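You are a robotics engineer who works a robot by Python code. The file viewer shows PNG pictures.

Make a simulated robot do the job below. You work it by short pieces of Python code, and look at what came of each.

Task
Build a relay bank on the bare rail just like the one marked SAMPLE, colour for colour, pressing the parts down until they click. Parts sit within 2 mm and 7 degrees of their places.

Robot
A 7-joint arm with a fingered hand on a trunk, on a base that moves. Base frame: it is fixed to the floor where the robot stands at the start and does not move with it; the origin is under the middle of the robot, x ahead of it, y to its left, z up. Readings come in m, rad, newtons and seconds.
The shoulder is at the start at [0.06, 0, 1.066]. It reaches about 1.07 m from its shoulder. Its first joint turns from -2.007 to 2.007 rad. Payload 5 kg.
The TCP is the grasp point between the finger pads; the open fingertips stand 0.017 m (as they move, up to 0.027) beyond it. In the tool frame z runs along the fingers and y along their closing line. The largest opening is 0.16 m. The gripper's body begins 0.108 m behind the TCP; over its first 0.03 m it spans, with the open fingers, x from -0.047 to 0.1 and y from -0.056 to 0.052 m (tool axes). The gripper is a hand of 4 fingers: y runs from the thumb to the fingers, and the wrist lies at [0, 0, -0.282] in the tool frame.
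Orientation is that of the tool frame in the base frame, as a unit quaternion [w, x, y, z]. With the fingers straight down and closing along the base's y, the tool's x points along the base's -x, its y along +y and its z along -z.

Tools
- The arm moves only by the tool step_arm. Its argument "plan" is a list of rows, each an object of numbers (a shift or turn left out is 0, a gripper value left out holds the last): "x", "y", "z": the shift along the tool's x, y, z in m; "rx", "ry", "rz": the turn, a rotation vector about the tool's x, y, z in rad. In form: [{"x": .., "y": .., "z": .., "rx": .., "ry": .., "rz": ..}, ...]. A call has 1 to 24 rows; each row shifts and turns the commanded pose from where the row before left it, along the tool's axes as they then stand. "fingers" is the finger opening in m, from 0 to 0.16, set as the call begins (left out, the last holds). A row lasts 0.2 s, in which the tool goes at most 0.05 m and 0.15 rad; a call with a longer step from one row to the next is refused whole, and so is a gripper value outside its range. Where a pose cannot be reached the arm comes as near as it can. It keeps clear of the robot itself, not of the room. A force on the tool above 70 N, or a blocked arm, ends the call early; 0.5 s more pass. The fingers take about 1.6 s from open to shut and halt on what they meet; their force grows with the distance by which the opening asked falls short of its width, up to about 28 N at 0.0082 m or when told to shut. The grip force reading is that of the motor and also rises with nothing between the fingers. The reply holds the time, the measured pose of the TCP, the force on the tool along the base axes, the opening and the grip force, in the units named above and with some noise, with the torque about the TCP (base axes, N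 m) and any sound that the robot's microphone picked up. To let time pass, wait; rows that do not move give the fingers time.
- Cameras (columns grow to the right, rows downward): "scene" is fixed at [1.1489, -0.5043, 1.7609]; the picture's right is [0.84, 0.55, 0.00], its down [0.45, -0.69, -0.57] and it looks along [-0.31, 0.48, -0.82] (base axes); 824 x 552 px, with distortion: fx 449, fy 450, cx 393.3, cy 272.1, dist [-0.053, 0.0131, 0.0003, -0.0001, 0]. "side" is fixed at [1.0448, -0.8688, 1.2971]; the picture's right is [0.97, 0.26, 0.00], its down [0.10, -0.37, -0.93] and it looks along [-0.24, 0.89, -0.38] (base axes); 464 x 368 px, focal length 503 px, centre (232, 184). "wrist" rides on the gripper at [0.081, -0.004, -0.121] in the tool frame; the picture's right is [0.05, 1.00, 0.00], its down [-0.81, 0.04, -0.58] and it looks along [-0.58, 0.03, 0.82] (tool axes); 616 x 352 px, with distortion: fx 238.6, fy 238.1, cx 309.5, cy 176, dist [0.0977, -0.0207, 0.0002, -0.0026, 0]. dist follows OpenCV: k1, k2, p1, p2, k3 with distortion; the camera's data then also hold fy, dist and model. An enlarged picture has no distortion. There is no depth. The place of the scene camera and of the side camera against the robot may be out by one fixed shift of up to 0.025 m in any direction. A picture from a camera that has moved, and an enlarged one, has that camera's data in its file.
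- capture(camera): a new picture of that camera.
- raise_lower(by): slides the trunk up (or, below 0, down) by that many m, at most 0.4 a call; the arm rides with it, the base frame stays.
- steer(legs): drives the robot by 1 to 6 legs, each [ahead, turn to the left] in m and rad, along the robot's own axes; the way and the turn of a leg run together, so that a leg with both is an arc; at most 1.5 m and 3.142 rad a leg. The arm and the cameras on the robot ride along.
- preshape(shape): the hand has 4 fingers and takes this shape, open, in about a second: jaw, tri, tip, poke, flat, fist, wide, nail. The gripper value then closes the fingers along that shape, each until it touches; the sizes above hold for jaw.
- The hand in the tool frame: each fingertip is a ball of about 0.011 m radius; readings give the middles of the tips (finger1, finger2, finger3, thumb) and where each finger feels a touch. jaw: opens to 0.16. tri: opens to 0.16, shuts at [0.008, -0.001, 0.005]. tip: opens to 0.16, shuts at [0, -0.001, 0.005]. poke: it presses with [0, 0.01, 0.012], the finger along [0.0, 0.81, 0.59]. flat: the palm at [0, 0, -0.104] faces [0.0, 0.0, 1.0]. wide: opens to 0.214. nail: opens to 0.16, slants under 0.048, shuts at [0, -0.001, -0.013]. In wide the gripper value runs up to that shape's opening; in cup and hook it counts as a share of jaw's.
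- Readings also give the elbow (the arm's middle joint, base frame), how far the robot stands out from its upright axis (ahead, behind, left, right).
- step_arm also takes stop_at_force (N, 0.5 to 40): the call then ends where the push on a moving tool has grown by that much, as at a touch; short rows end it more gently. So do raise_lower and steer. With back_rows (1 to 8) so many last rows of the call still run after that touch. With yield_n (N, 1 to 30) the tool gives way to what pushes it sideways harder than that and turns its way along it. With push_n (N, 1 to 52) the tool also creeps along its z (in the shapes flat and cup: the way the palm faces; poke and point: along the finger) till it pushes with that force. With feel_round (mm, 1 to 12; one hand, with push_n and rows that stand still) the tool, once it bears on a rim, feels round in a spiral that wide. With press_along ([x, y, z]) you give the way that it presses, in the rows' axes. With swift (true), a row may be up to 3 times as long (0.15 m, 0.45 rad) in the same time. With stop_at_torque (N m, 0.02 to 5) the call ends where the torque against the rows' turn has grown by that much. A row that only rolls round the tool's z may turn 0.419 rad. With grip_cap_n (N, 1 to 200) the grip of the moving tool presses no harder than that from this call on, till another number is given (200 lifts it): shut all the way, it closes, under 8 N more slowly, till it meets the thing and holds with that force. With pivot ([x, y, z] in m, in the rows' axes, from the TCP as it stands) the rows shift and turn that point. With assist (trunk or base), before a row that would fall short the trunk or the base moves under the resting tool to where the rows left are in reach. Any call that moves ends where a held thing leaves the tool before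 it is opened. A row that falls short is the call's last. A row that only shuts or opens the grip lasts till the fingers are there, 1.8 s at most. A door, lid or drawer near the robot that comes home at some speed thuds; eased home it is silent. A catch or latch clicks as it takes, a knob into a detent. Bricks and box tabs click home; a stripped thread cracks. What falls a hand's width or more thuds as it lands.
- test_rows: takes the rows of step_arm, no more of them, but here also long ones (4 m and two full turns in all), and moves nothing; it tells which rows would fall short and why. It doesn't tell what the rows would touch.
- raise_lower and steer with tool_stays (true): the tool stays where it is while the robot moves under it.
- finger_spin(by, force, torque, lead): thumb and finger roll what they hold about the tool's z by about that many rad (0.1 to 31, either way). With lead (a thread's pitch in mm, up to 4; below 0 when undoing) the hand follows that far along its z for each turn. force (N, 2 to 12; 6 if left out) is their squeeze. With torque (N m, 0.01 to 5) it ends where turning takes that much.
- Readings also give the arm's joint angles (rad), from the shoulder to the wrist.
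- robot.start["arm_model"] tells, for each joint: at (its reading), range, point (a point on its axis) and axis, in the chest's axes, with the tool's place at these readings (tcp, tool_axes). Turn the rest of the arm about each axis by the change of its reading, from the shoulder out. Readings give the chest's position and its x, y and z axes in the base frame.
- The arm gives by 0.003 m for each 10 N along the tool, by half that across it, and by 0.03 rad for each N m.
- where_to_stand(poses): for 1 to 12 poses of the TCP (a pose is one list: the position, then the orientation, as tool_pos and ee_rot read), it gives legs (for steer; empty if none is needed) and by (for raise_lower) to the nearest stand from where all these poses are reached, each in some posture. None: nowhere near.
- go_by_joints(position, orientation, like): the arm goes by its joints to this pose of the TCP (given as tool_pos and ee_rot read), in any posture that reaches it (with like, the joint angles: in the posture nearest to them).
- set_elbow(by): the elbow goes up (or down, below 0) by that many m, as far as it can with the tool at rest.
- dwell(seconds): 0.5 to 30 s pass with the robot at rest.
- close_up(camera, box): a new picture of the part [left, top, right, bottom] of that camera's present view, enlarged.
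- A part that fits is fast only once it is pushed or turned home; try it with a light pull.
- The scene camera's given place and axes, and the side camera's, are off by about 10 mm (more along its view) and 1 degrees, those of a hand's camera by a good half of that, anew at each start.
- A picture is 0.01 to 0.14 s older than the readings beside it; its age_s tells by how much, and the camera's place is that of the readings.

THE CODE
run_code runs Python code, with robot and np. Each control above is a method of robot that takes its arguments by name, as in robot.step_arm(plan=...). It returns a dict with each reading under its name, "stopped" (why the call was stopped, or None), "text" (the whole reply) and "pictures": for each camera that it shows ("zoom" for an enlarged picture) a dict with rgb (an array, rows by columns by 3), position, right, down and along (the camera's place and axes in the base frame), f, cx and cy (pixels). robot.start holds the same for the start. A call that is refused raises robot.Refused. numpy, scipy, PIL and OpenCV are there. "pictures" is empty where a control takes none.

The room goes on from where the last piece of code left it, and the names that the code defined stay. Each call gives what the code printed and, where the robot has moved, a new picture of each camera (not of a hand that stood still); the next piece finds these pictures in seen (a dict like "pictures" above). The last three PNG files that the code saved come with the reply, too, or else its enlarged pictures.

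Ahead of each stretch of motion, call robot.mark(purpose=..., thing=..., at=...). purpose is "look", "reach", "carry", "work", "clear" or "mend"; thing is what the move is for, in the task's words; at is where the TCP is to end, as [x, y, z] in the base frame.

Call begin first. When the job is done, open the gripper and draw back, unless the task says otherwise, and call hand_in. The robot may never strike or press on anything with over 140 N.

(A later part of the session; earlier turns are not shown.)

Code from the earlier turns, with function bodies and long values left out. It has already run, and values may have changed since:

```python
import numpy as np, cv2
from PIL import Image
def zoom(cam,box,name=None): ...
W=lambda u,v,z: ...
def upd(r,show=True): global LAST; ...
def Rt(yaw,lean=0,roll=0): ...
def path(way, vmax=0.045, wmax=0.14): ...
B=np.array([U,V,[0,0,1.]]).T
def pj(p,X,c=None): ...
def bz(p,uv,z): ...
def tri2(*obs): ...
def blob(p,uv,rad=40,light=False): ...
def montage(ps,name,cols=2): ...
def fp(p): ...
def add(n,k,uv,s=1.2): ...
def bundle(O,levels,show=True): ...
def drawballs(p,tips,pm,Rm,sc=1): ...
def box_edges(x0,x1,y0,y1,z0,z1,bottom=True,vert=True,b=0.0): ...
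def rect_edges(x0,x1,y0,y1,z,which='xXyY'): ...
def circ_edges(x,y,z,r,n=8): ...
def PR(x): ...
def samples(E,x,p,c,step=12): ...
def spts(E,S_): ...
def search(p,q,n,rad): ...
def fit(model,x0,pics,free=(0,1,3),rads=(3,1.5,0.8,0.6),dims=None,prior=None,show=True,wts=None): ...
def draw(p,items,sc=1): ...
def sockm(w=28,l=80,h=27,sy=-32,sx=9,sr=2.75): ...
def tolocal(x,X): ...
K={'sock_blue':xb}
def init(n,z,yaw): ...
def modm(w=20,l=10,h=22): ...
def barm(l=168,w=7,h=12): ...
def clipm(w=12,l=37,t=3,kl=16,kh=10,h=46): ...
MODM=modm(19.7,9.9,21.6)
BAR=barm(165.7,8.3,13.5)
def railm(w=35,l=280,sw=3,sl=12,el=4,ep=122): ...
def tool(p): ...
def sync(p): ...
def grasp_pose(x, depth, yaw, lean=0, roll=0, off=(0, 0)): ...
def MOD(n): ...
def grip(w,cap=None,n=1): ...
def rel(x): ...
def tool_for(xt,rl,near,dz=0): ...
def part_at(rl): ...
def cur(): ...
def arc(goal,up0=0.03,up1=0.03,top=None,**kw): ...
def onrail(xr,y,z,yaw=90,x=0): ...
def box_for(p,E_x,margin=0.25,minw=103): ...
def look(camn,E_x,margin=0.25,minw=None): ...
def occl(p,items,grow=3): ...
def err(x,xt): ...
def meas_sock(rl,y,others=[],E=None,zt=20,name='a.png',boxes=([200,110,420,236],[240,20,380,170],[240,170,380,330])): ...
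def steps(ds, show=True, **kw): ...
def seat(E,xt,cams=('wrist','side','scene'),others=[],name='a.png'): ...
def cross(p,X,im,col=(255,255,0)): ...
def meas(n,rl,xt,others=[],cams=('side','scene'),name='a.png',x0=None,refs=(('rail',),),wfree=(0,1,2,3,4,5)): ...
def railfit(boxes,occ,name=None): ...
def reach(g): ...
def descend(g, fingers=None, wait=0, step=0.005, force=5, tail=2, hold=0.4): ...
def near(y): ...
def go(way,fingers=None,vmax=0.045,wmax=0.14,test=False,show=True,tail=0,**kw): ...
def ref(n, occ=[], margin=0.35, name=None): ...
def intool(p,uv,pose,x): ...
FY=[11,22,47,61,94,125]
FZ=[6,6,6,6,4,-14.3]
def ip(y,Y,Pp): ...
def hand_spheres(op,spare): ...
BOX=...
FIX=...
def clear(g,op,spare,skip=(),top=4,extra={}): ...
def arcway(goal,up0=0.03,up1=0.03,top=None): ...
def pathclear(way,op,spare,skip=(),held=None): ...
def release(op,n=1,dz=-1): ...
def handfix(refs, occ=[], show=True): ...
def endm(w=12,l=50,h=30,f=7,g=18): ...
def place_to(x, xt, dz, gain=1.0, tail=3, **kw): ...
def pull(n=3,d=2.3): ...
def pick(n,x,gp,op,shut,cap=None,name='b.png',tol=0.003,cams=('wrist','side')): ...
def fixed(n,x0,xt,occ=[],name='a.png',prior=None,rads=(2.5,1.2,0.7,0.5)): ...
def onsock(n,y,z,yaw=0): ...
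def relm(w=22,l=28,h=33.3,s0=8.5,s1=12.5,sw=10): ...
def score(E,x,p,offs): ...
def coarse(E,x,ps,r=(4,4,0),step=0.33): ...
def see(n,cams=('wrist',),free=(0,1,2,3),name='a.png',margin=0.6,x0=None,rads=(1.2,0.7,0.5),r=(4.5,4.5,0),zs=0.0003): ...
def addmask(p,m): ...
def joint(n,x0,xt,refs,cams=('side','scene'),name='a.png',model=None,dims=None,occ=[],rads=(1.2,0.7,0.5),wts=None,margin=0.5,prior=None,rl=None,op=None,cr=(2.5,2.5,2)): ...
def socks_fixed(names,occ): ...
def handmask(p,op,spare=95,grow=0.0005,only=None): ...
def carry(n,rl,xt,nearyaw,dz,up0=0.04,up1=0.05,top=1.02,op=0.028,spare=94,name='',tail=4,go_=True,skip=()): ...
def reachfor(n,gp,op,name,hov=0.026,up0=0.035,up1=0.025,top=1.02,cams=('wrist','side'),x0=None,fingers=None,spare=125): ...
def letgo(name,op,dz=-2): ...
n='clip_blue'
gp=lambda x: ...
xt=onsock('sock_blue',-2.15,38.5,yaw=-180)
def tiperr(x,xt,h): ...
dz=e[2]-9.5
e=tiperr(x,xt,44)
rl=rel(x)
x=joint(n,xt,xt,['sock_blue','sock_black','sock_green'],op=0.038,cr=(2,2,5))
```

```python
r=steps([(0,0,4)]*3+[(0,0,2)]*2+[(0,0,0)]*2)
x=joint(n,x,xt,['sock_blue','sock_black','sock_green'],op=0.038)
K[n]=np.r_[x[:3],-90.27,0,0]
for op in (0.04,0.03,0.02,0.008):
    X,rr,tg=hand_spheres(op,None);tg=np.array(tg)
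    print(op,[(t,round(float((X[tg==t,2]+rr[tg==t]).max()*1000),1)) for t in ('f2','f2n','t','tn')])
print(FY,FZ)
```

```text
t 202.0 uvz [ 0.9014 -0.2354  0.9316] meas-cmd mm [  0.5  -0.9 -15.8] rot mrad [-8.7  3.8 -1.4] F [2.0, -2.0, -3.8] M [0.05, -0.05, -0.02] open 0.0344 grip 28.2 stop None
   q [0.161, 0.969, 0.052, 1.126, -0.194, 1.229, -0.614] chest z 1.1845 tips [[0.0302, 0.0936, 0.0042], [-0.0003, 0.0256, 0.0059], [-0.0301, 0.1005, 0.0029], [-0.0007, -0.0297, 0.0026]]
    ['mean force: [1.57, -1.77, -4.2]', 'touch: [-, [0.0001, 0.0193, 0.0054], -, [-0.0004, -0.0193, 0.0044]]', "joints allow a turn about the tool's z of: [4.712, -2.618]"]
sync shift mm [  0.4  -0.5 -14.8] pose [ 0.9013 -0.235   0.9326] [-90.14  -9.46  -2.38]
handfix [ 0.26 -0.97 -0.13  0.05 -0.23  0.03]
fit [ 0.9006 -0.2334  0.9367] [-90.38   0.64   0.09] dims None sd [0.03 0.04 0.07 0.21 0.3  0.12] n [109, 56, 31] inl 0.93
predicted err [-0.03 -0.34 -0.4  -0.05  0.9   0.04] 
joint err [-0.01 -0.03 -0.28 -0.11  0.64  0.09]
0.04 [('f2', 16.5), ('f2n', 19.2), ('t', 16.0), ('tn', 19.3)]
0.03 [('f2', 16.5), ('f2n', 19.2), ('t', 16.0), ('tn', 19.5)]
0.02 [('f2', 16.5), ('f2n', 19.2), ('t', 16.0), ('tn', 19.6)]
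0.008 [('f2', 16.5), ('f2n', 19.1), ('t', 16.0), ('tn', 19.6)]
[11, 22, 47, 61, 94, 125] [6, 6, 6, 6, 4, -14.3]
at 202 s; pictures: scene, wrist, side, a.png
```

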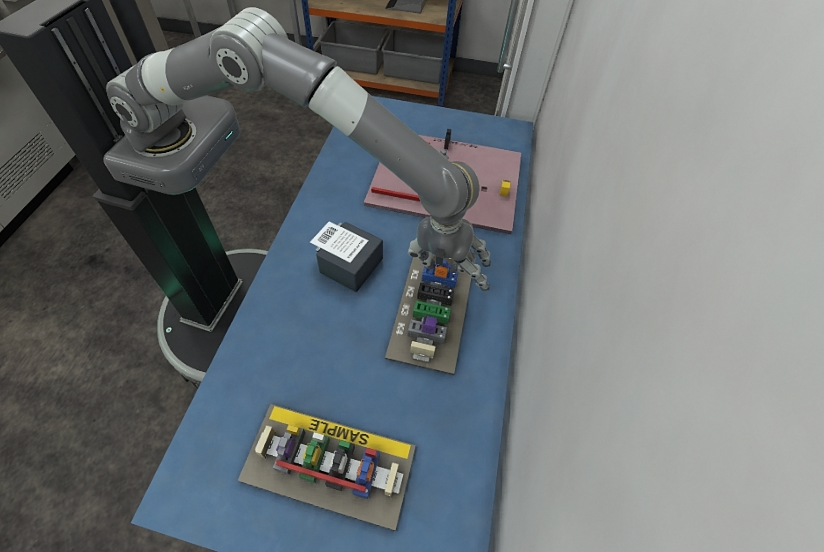

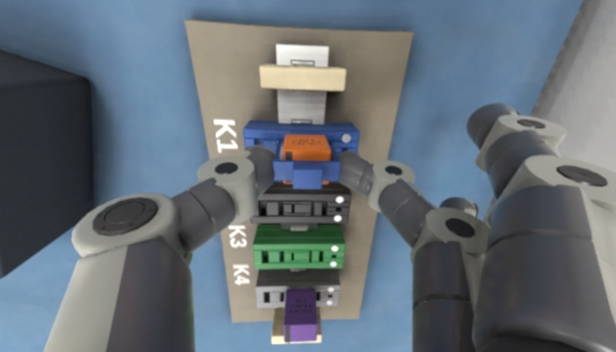

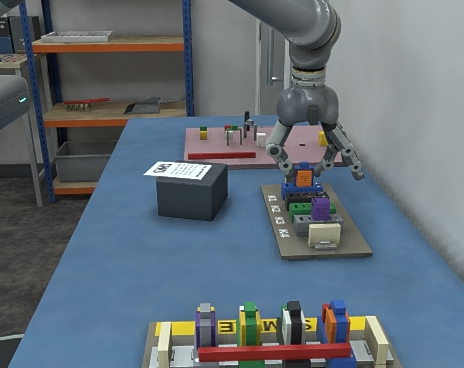

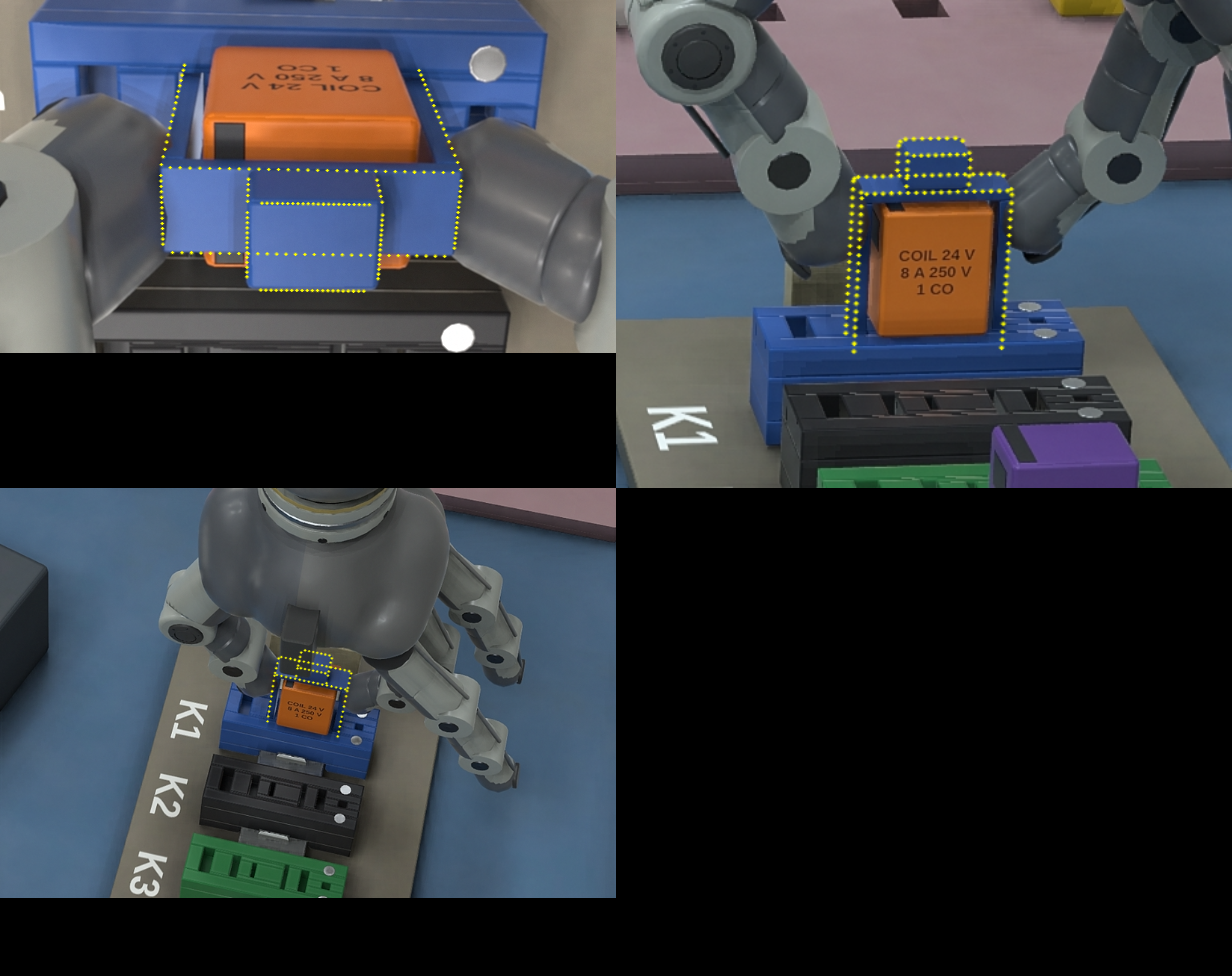

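```python
letgo('blue clip',0.056)
n='bar'
gp=lambda x:np.array([x[0],x[1]-0.001,0.8912,x[3]-180,0,0])
c=cur();w1=c.copy();w1[2]+=0.035
w2=np.array([0.87,-0.17,1.0,-115,-7,-2])
print(pathclear([w1,w2],0.056,125))
robot.mark(purpose='reach',thing='red bar',at=list(W(*gp(K[n])[:3])))
r=go([w1,w2])
print(clear(cur(),0.16,None))
r=robot.preshape(shape='jaw');upd(r)
g=gp(K[n]);g[2]+=0.02;g1=g.copy();g1[2]+=0.05
way=[np.array([0.79,-0.05,0.995,-160,-2,-0.5]),g1,g]
print(pathclear(way,0.10,None),pathclear(way,0.032,None),go(way,test=True))
r=go(way,fingers=0.032,tail=3,vmax=0.035)
x=see(n,('wrist','side','scene'),margin=0.15);print(np.round(gp(x)-cur(),4))
```

```text
sync shift mm [ 0.4 -0.3  1.6] pose [ 0.9015 -0.2345  0.9325] [-90.14  -9.48  -2.33]
[(8.4, 'clip_blue', 't'), (13.4, 'rel_orange', 't'), (18.6, 'sock_blue', 'tn'), (46.0, 'wall', 'f1n'), (73.2, 'end1', 'f2n')]
t 205.3 uvz [ 0.871  -0.17    0.9973] meas-cmd mm [ 1.   0.  -2.7] rot mrad [ 0.1 -2.5 -2.5] F [0.7, -0.5, -0.7] M [0.0, 0.01, 0.01] open 0.0559 grip 0.1 stop None
   q [-0.026, 0.735, -0.07, 1.377, -0.124, 1.129, -0.068] chest z 1.1845 tips [[0.0298, 0.1251, -0.0142], [0.0001, 0.0381, 0.0059], [-0.0305, 0.1245, -0.0151], [-0.0001, -0.0404, 0.0042]]
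    ["joints allow a turn about the tool's z of: [4.363, -3.316]"]
[(47.1, 'clip_blue', 'f3'), (57.0, 'rel_orange', 'f3'), (79.1, 'box', 't'), (85.5, 'end1', 'f2')]
t 206.2 uvz [ 0.8707 -0.1696  0.9976] meas-cmd mm [ 0.7  0.4 -2.4] rot mrad [-0.1 -2.6 -1. ] F [0.3, -1.1, 0.0] M [-0.01, 0.02, 0.01] open 0.1594 grip 0.0 stop None
   q [-0.026, 0.735, -0.07, 1.377, -0.124, 1.127, -0.07] chest z 1.1856 tips [[0.0301, 0.0921, 0.0058], [-0.0002, 0.0865, 0.0072], [-0.0303, 0.0925, 0.0064], [0.0, -0.0896, 0.0049]]
[(20.7, 'foam', 'tn'), (25.4, 'clip_green', 't'), (30.1, 'table', 'f1n'), (33.7, 'clip_blue', 'f3n'), (47.6, 'rel_orange', 'f3n')] [(17.9, 'foam', 'tn'), (18.3, 'bar', 't'), (28.7, 'table', 'tn'), (40.2, 'clip_blue', 'f3n'), (48.7, 'rel_orange', 'f3n')] every row is in reach
fingertips at the last pose, as now bent (base frame): [[0.764, 0.173, 0.904], [0.734, 0.169, 0.903], [0.707, 0.154, 0.904], [0.677, 0.336, 0.905]]
t 209.2 uvz [0.7481 0.0055 0.9076] meas-cmd mm [-0.8 -2.2 -3.6] rot mrad [-1.3 -4.3 -5.2] F [0.2, 0.1, 0.2] M [0.02, 0.03, -0.01] open 0.0327 grip 0.1 stop None
   q [-0.593, 0.712, -0.342, 1.744, 0.103, 0.86, 1.356] chest z 1.1856 tips [[0.0303, 0.0245, 0.0058], [-0.0001, 0.0245, 0.0056], [-0.0298, 0.0245, 0.006], [0.0005, -0.0284, 0.0026]]
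    ['mean force: [0.05, 0.17, -0.33]', "joints allow a turn about the tool's z of: [2.793, -5.061]"]
sync shift mm [-0.1 -2.1 -2.9] pose [0.7488 0.0056 0.9083] [-180.45   -0.17   -0.05]
fit [0.7493 0.0091 0.8877] [-0.23  0.    0.  ] dims None sd [0.87 0.06 0.51 0.07] n [55] inl 0.98
bar moved [ 0.47  0.44 -0.19 -0.06  0.    0.  ]
[ 0.0005  0.0025 -0.0171  0.2172  0.1729  0.0485]
at 209 s; pictures: scene, wrist, side, a.png
```

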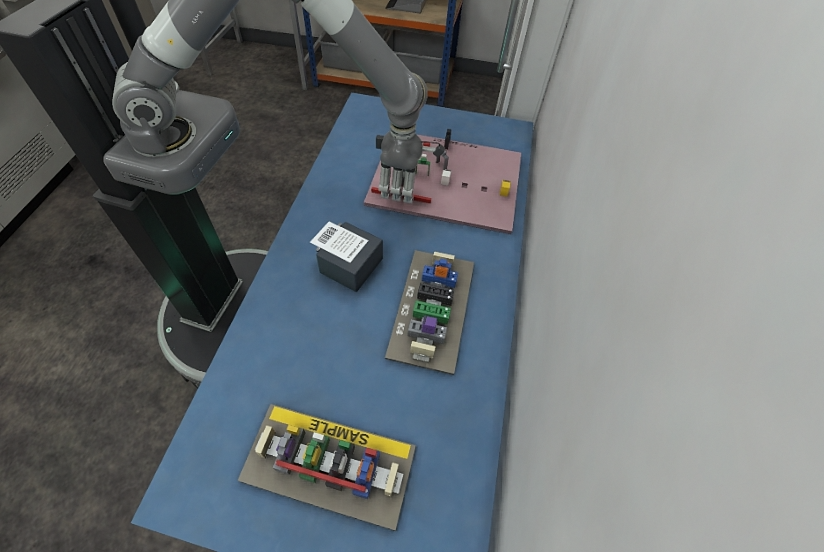

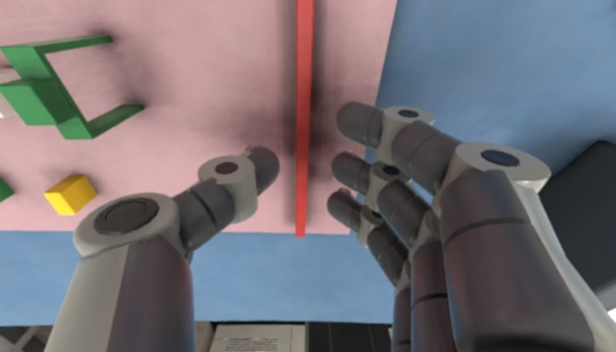

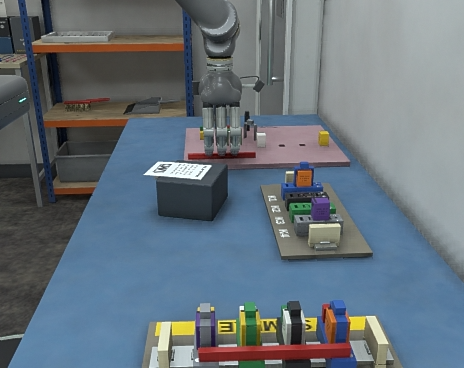

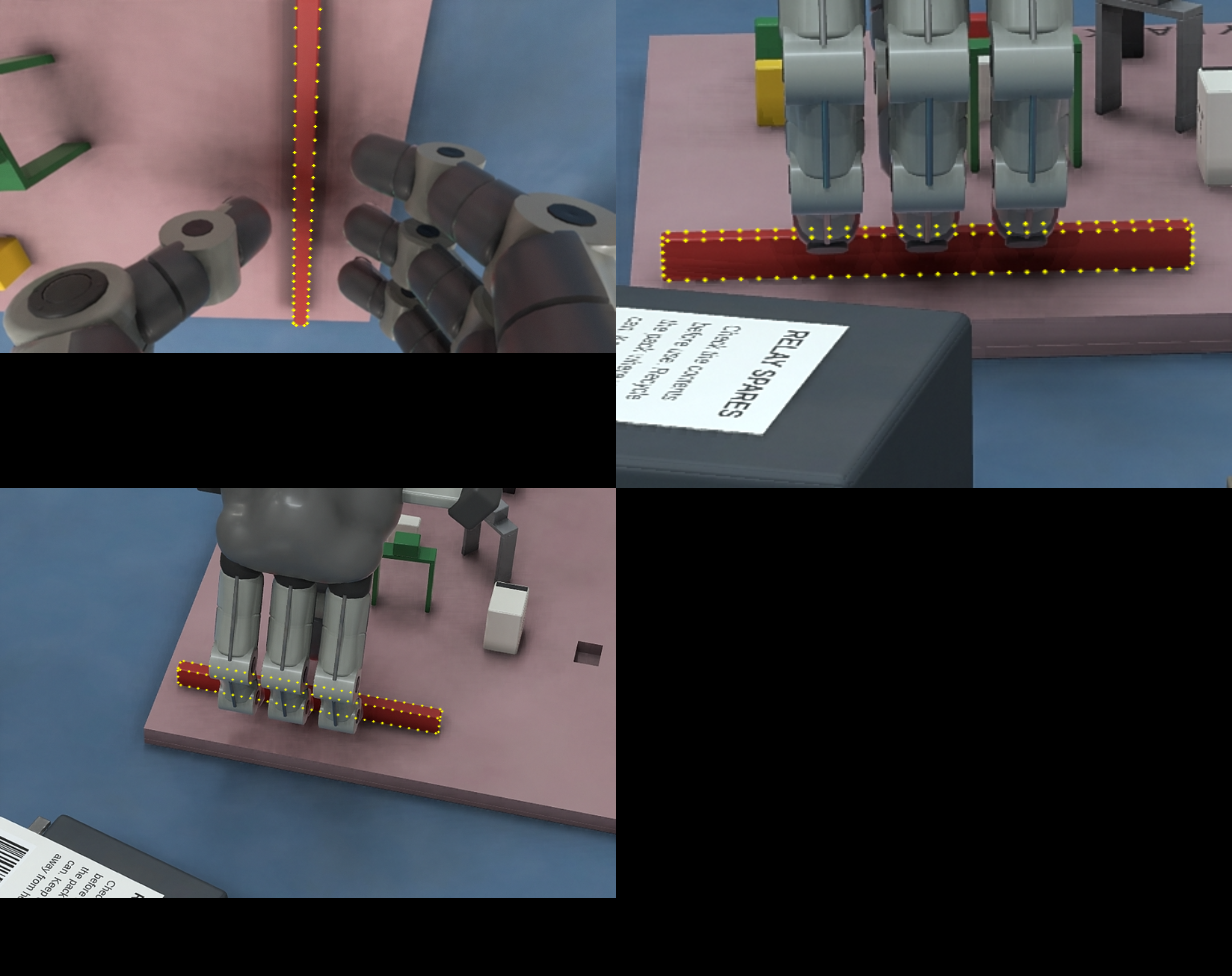

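```python
g=gp(x);g[1]+=0.0002;g[2]=0.8895
r=descend(g,0.032,step=0.0035,force=2.5,tail=2)
x=see(n,('wrist','side','scene'),margin=0.15,x0=x);print(np.round(gp(x)-cur(),4))
p=look('side',[(MODM,np.r_[x[0],x[1]-0.02,0.9,0,0,0])],1.5);Image.fromarray(p['rgb']).save('b.png')
```

```text
t 211.2 uvz [0.75   0.0094 0.8915] meas-cmd mm [0.7 1.1 2. ] rot mrad [-1.3 -4.3  6. ] F [-1.1, -0.2, 0.5] M [0.02, -0.01, -0.03] open 0.0329 grip 0.0 stop stopped in row 7: the force on the tool changed by as much as was asked; the commanded pose now lies on the row's line, as far along as the tool got
   q [-0.592, 0.745, -0.332, 1.735, 0.119, 0.834, 1.356] chest z 1.1855 tips [[0.0305, 0.0261, 0.0064], [0.0001, 0.0268, 0.0061], [-0.0304, 0.0251, 0.0064], [-0.0001, -0.0296, 0.0049]]
    ['touch: [-, -, [-0.0334, 0.025, 0.0197], [-0.0032, -0.0316, 0.019]]', "joints allow a turn about the tool's z of: [2.793, -5.061]", "stopped in row 7: the force on the tool changed by as much as was asked; the commanded pose now lies on the row's line, as far along as the tool got"]
sync shift mm [-0.9  2.   0.3] pose [0.7491 0.0114 0.8918] [-180.02   -0.17   -0.17]
fit [0.7442 0.01   0.884 ] [-0.33  0.    0.  ] dims None sd [2.08 0.06 1.49 0.06] n [55] inl 0.96
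bar moved [-5.1   0.92 -3.92 -0.1   0.    0.  ]
[-0.0048 -0.0024 -0.0006 -0.3116  0.1724  0.1684]
at 211 s; pictures: scene, wrist, side, a.png, b.png
```

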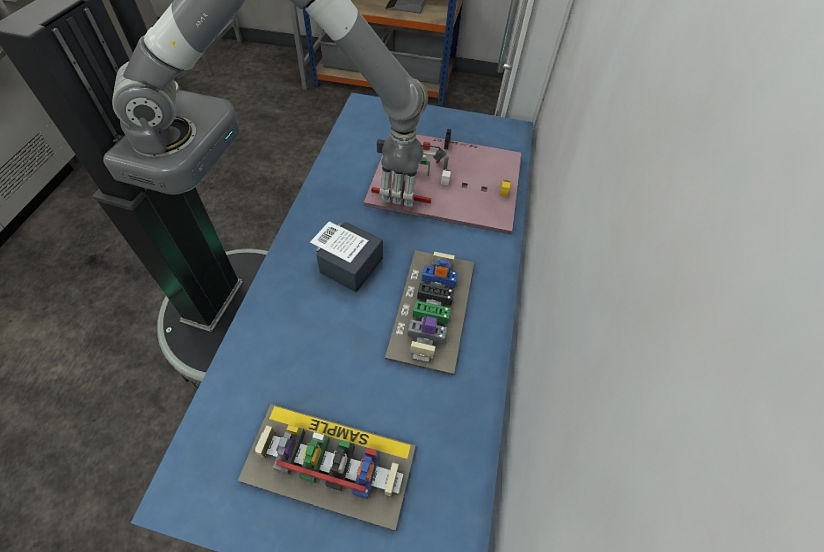

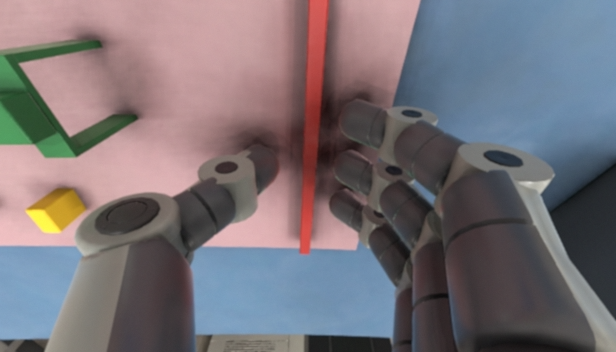

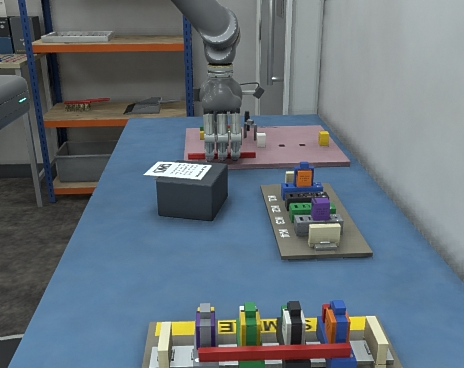

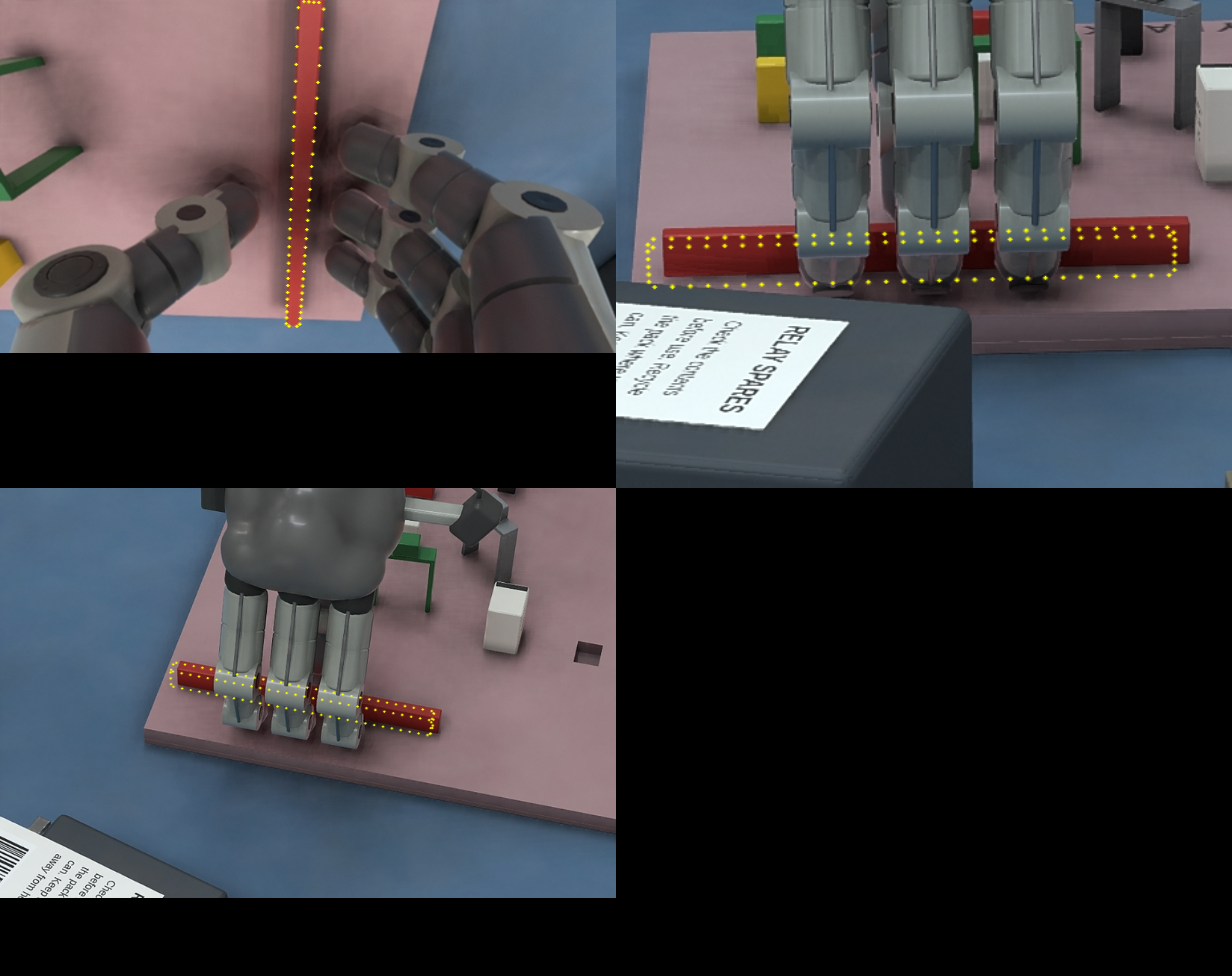

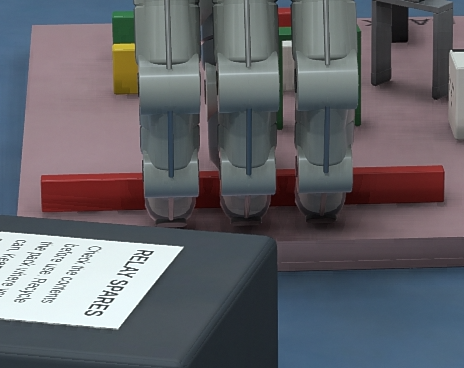

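```python
steps([(0,-1.8,0.2)],show=False)
r=steps([(0,0,-0.7),(0,0,-0.7),(0,0,0),(0,0,0),(0,0,0)],fingers=0.0,grip_cap_n=16)
f0=robot.capture(camera='wrist')['pictures']['wrist'];sync(f0)
ps=[zoom('wrist',[220,80,420,240]),look('side',[(BAR,K['bar'])],0.1),look('scene',[(BAR,K['bar'])],0.1)]
xb=fit(BAR,K['bar'],ps[1:],free=(0,1,2,3,5),rads=(1.5,0.8,0.5));print(err(xb,K['bar']))
montage([draw(q,[(BAR,xb)]) for q in ps]+[ps[0]['rgb']],'a.png')
```

```text
t 213.2 uvz [0.7502 0.0074 0.8922] meas-cmd mm [ 1.1 -2.2  1.6] rot mrad [ 2.5 -0.1  2.3] F [0.5, 0.4, 5.4] M [-0.01, 0.05, 0.01] open 0.0039 grip 10.9 stop None
   q [-0.586, 0.742, -0.33, 1.738, 0.12, 0.833, 1.351] chest z 1.1856 tips [[0.0302, 0.0116, 0.0076], [-0.0002, 0.0116, 0.0072], [-0.0301, 0.0102, 0.0077], [-0.0003, -0.0185, 0.004]]
    ['mean force: [-0.24, 0.04, 3.0]', 'touch: [[0.0303, 0.0007, 0.0075], [-0.001, 0.0022, 0.0102], [-0.0314, 0.0058, 0.0137], [-0.0006, -0.013, 0.0106]]', "joints allow a turn about the tool's z of: [2.793, -5.061]"]
sync shift mm [ 0.3 -1.7  2. ] pose [0.7494 0.0079 0.8926] [-179.95   -0.27   -0.02]
fit [0.749  0.0102 0.8882] [-0.29  0.   -0.11] dims None sd [0.12 0.16 0.09 0.17 0.1 ] n [74, 80] inl 0.92
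[ 0.08  1.58  0.26 -0.12  0.   -0.11]
at 213 s; pictures: scene, wrist, side, a.png
```

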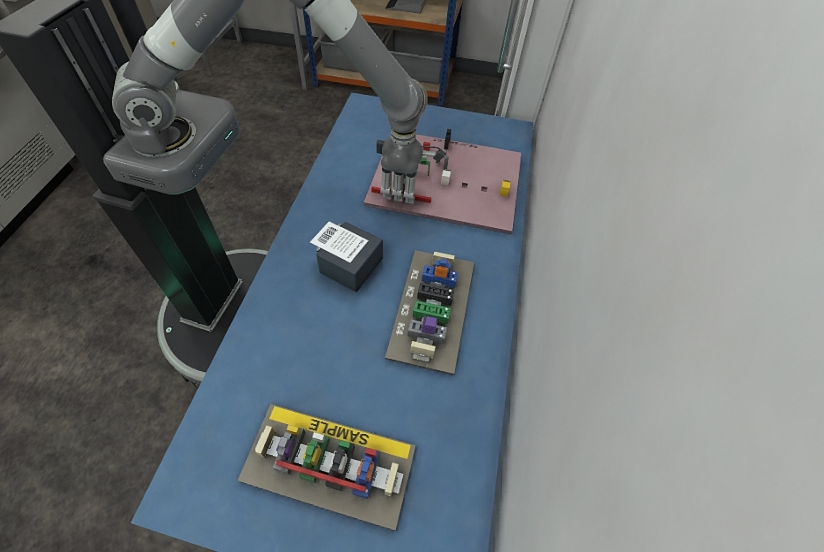

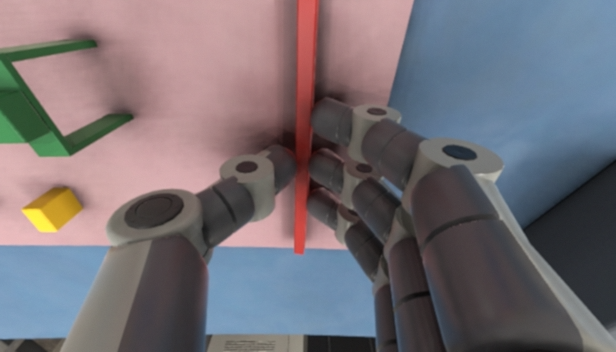

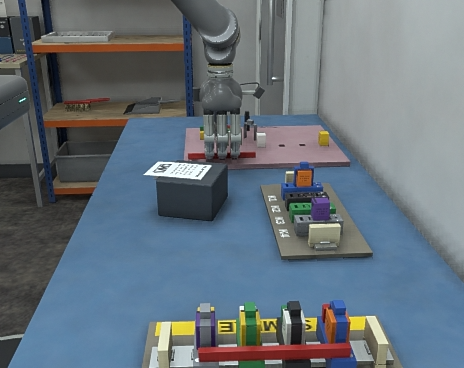

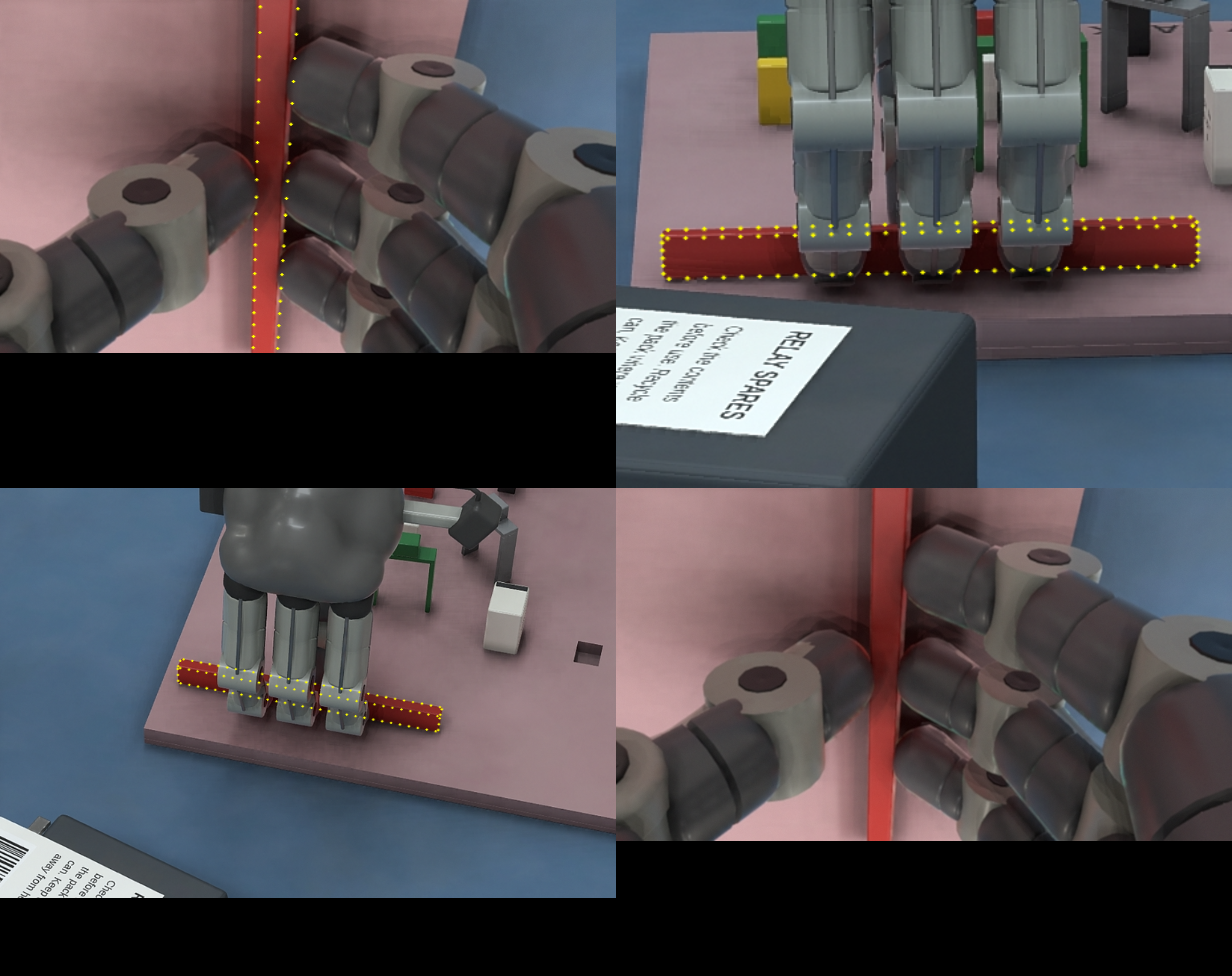

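```python
xt=np.r_[np.mean([onsock(s,-31,13.5)[:3] for s in ('sock_blue','sock_black','sock_green','sock_grey')],0),89.73,0,0];print(xt)
robot.mark(purpose='carry',thing='red bar',at=list(W(xt[0],xt[1],xt[2]+0.004)))
r=steps([(0,0,3),(0,0,5),(0,0,7),(0,0,9),(0,0,10),(0,0,10)])
f0=robot.capture(camera='wrist')['pictures']['wrist'];sync(f0)
x0=xb.copy();x0[2]+=0.042
ps=[zoom('wrist',[220,80,420,240]),look('side',[(BAR,x0)],0.1),look('scene',[(BAR,x0)],0.1)]
x0=coarse(BAR,x0,ps[1:],(2,2,4),0.5)
xb=fit(BAR,x0,ps,free=(0,1,2,3,4,5),rads=(1.5,0.8,0.5));print(err(xb,K['bar']))
montage([draw(q,[(BAR,xb)]) for q in ps]+[ps[1]['rgb']],'a.png')
```

```text
[ 0.9291 -0.3085  0.9122 89.73    0.      0.    ]
t 215.0 uvz [0.7505 0.0084 0.9352] meas-cmd mm [ 1.1  0.5 -1.4] rot mrad [-2.5  0.2  1.1] F [-0.5, 0.5, 0.2] M [-0.02, 0.02, 0.0] open 0.0055 grip 15.9 stop None
   q [-0.609, 0.67, -0.36, 1.737, 0.066, 0.92, 1.349] chest z 1.1855 tips [[0.03, 0.0109, 0.0061], [0.0001, 0.0101, 0.0057], [-0.0296, 0.0098, 0.0064], [0.0001, -0.0161, 0.0029]]
    ['touch: [[0.0296, 0.0024, 0.0061], [-0.0002, 0.0018, 0.0063], [-0.0299, 0.002, 0.0063], [-0.0005, -0.0057, 0.0039]]', "joints allow a turn about the tool's z of: [2.793, -5.061]"]
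sync shift mm [-1.   0.4 -1.8] pose [0.7484 0.0083 0.9348] [-179.88   -0.21   -0.1 ]
fit [0.7488 0.0107 0.9314] [-0.12  2.66  0.05] dims None sd [0.13 0.09 0.06 0.1  0.8  0.07] n [36, 79, 65] inl 0.84
[-0.1   2.05 43.52  0.05  2.66  0.05]
at 215 s; pictures: scene, wrist, side, a.png
```

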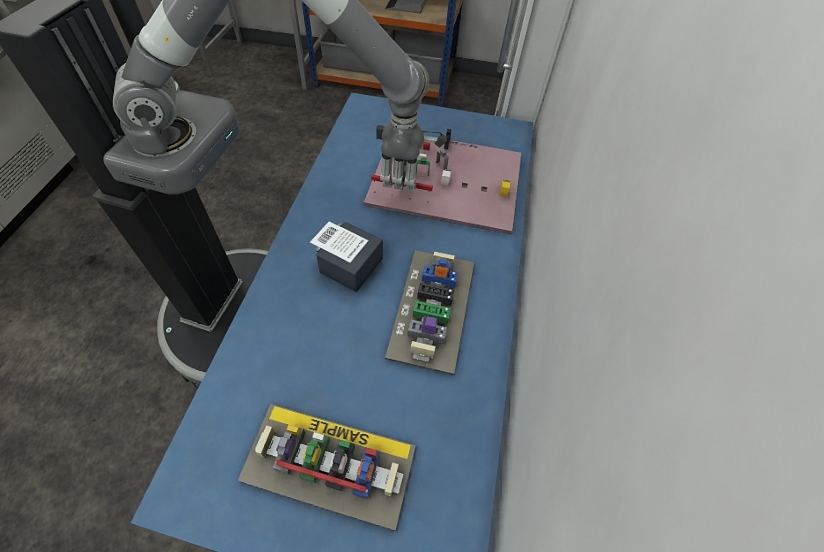

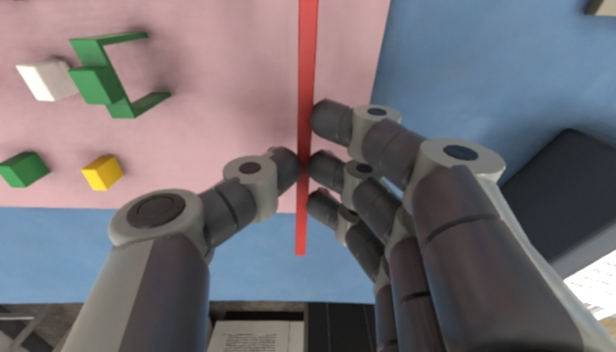

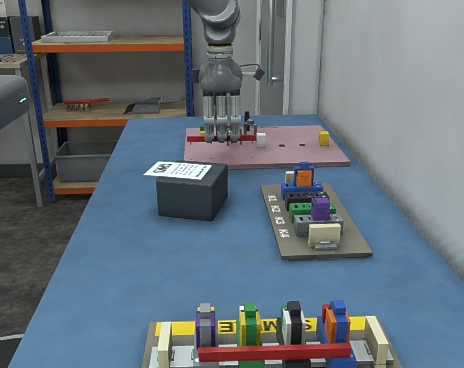

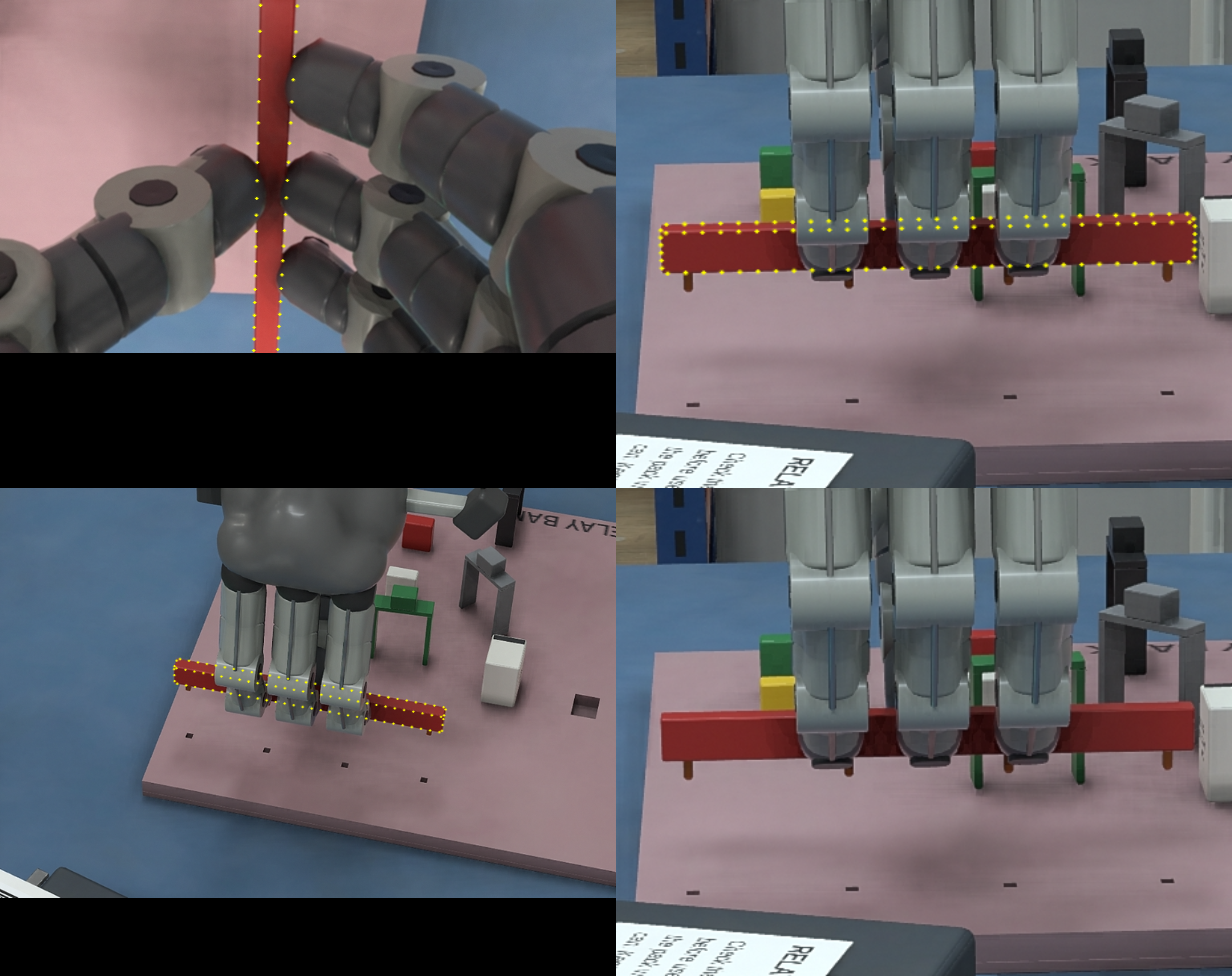

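```python
rl=rel(xb);print(rl)
g=tool_for(xt+np.array([0.004,0,0,0,0,0]),rl,-90,0.017)
g1=g.copy();g1[2]+=0.05;g1[0]+=0.004
a1=cur();a1[2]+=0.03
way=[a1,np.array([0.85,-0.15,1.015,-130,0,0]),g1,g]
def heldclear(way,rl,pts,skip):
    _,Q=path(way,0.01,0.05);best={}
    items={k:(K[k],BOX[k.split('_')[0]]) for k in K};items.update(FIX)
    for q in Q:
        R=B.T@Rt(*q[3:]);X=(pts/1000@rl[1].T+rl[0])@R.T+q[:3]
        for k,(xx,bs) in items.items():
            if k in skip: continue
            L=(X-np.array(xx[:3]))@PR(xx)*1000;d=np.min([np.linalg.norm(np.maximum(0,np.c_[abs(L[:,0])-a,abs(L[:,1])-b,np.maximum(z0-L[:,2],L[:,2]-z1)]),axis=1) for a,b,z0,z1 in bs])
            best[k]=min(best.get(k,999),round(float(d),1))
    return sorted((v,k) for k,v in best.items())[:5]
bp=np.array([(a,b,c) for a in np.linspace(-83,83,30) for b in (-4.2,4.2) for c in (0,-13.5)]+[(a,0,-21) for a in (-75,-25,25,75)])
print(np.round(g,4),heldclear(way,rl,bp,('bar',)),pathclear(way,0.005,None,skip=('bar',)),[reach(q) for q in way]);t=go(way,test=True);print(t[:100])
assert 'every row' in t
r=go(way,vmax=0.035,wmax=0.12,tail=4)
ex,f0=handfix(['sock_blue','sock_black','sock_green','sock_grey'],[(BAR,part_at(rl))]);sync(f0)
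x0=part_at(rl);print(err(x0,xt))
ps=[zoom('wrist',[220,60,420,260]),look('side',[(BAR,x0)],0.3),look('scene',[(BAR,x0)],0.15)]
ps[0]['ex']=ex
x0=coarse(BAR,x0,ps[1:],(3,3,3),0.5)
xb=fit(BAR,x0,ps,free=(0,1,2,3,4,5),rads=(1.5,0.8,0.5));print(err(xb,xt))
montage([draw(q,[(BAR,xb)]) for q in ps]+[ps[1]['rgb']],'a.png')
```

```text
(array([ 0.0003, -0.0024,  0.0034]), array([[ 1.    ,  0.0044,  0.0044],
       [ 0.0042, -0.9988,  0.0481],
       [ 0.0046, -0.0481, -0.9988]]))
[  0.9354  -0.3089   0.9327 -90.0152  -0.2528  -2.7554] [(9.3, 'sock_black'), (9.4, 'sock_grey'), (9.6, 'sock_green'), (9.7, 'clip_blue'), (9.7, 'sock_blue')] [(14.7, 'sock_black', 'tn'), (14.7, 'sock_green', 'tn'), (31.7, 'sock_grey', 'f3n'), (39.7, 'rel_purple', 'f3'), (39.8, 'clip_blue', 'tn')] [0.566, 0.6566, 0.748, 0.7405]
every row is in reach
fingertips at the last pose, as now bent (base frame): [[0.987, 0.045, 0.927],
t 219.2 uvz [ 0.938  -0.3095  0.9321] meas-cmd mm [ 2.6 -0.6 -0.6] rot mrad [-0.1  2.9  1.4] F [-0.1, 0.8, 0.6] M [-0.02, 0.0, 0.01] open 0.0056 grip 16.1 stop None
   q [0.145, 1.107, -0.038, 0.848, -0.326, 1.351, -0.644] chest z 1.1856 tips [[0.03, 0.0094, 0.0058], [0.0001, 0.0101, 0.0057], [-0.0296, 0.0098, 0.0064], [0.0001, -0.0161, 0.0029]]
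    ['mean force: [-0.08, -0.27, -0.57]', 'touch: [[0.0295, 0.002, 0.0054], [0.0003, 0.0026, 0.0057], [-0.0298, 0.0017, 0.0066], [0.0, -0.0059, 0.0037]]', "joints allow a turn about the tool's z of: [4.014, -2.443]"]
handfix [ 0.15 -1.13 -1.92  0.04 -0.39  0.25]
sync shift mm [ 3.2  0.9 -1.8] pose [ 0.9386 -0.308   0.9309] [-89.86  -0.32  -2.74]
[ 7.24  0.89 15.21  0.15  0.06  0.02]
fit [ 0.9361 -0.3071  0.9285] [90.05  0.13 -3.04] dims None sd [0.05 0.28 0.14 0.05 0.12 0.62] n [41, 54, 39] inl 0.85
[ 6.95  1.45 16.27  0.32  0.13 -3.04]
at 219 s; pictures: scene, wrist, side, a.png
```

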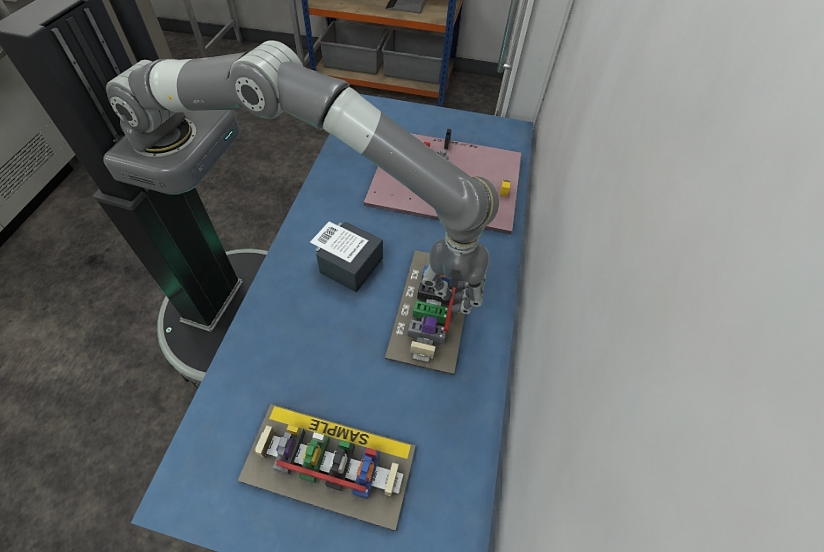

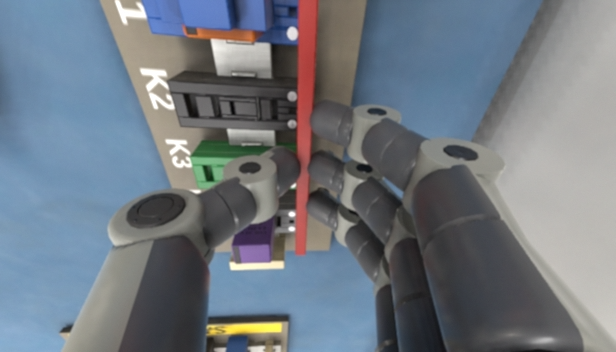

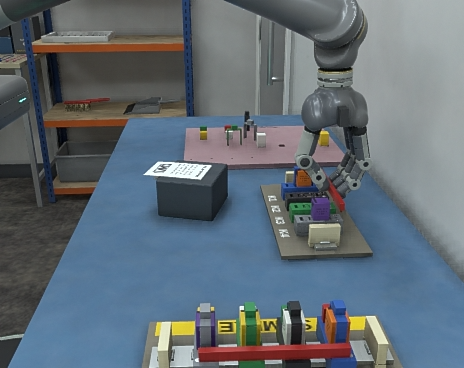

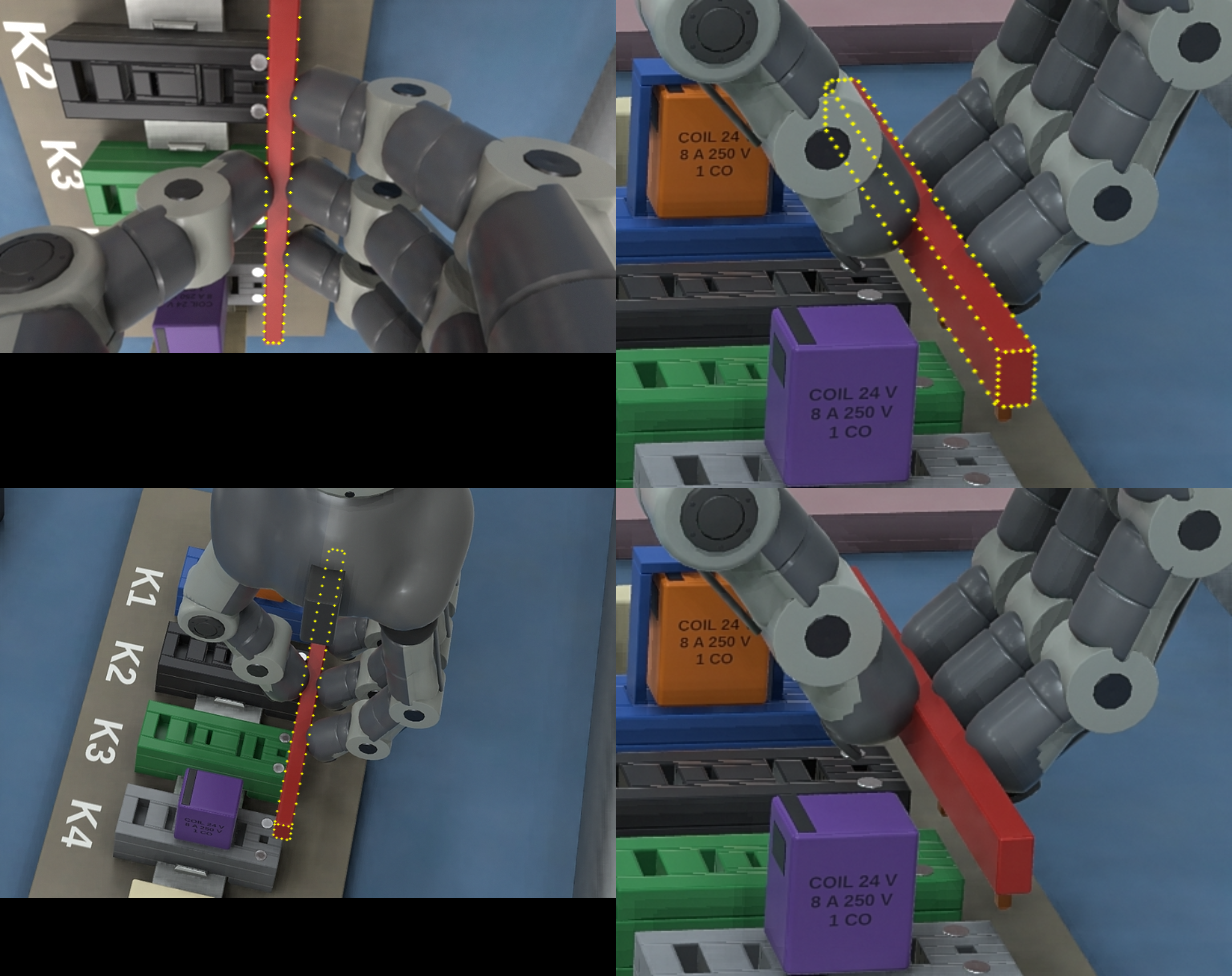

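```python
def barend(x,s=-1,dz=-12): 
    return np.r_[np.array(x[:3])+PR(x)@np.array([s*0.078,0,dz/1000]),x[3:]]
SM=box_edges(-8,8,-8,8,-14,14)
pe=[look(c,[(SM,barend(xb))],0.1,minw=40) for c in ('side','scene')]
montage([draw(q,[(BAR,xb)]) for q in pe]+[q['rgb'] for q in pe],'a.png')
```

```text
at 219 s; pictures: a.png
```

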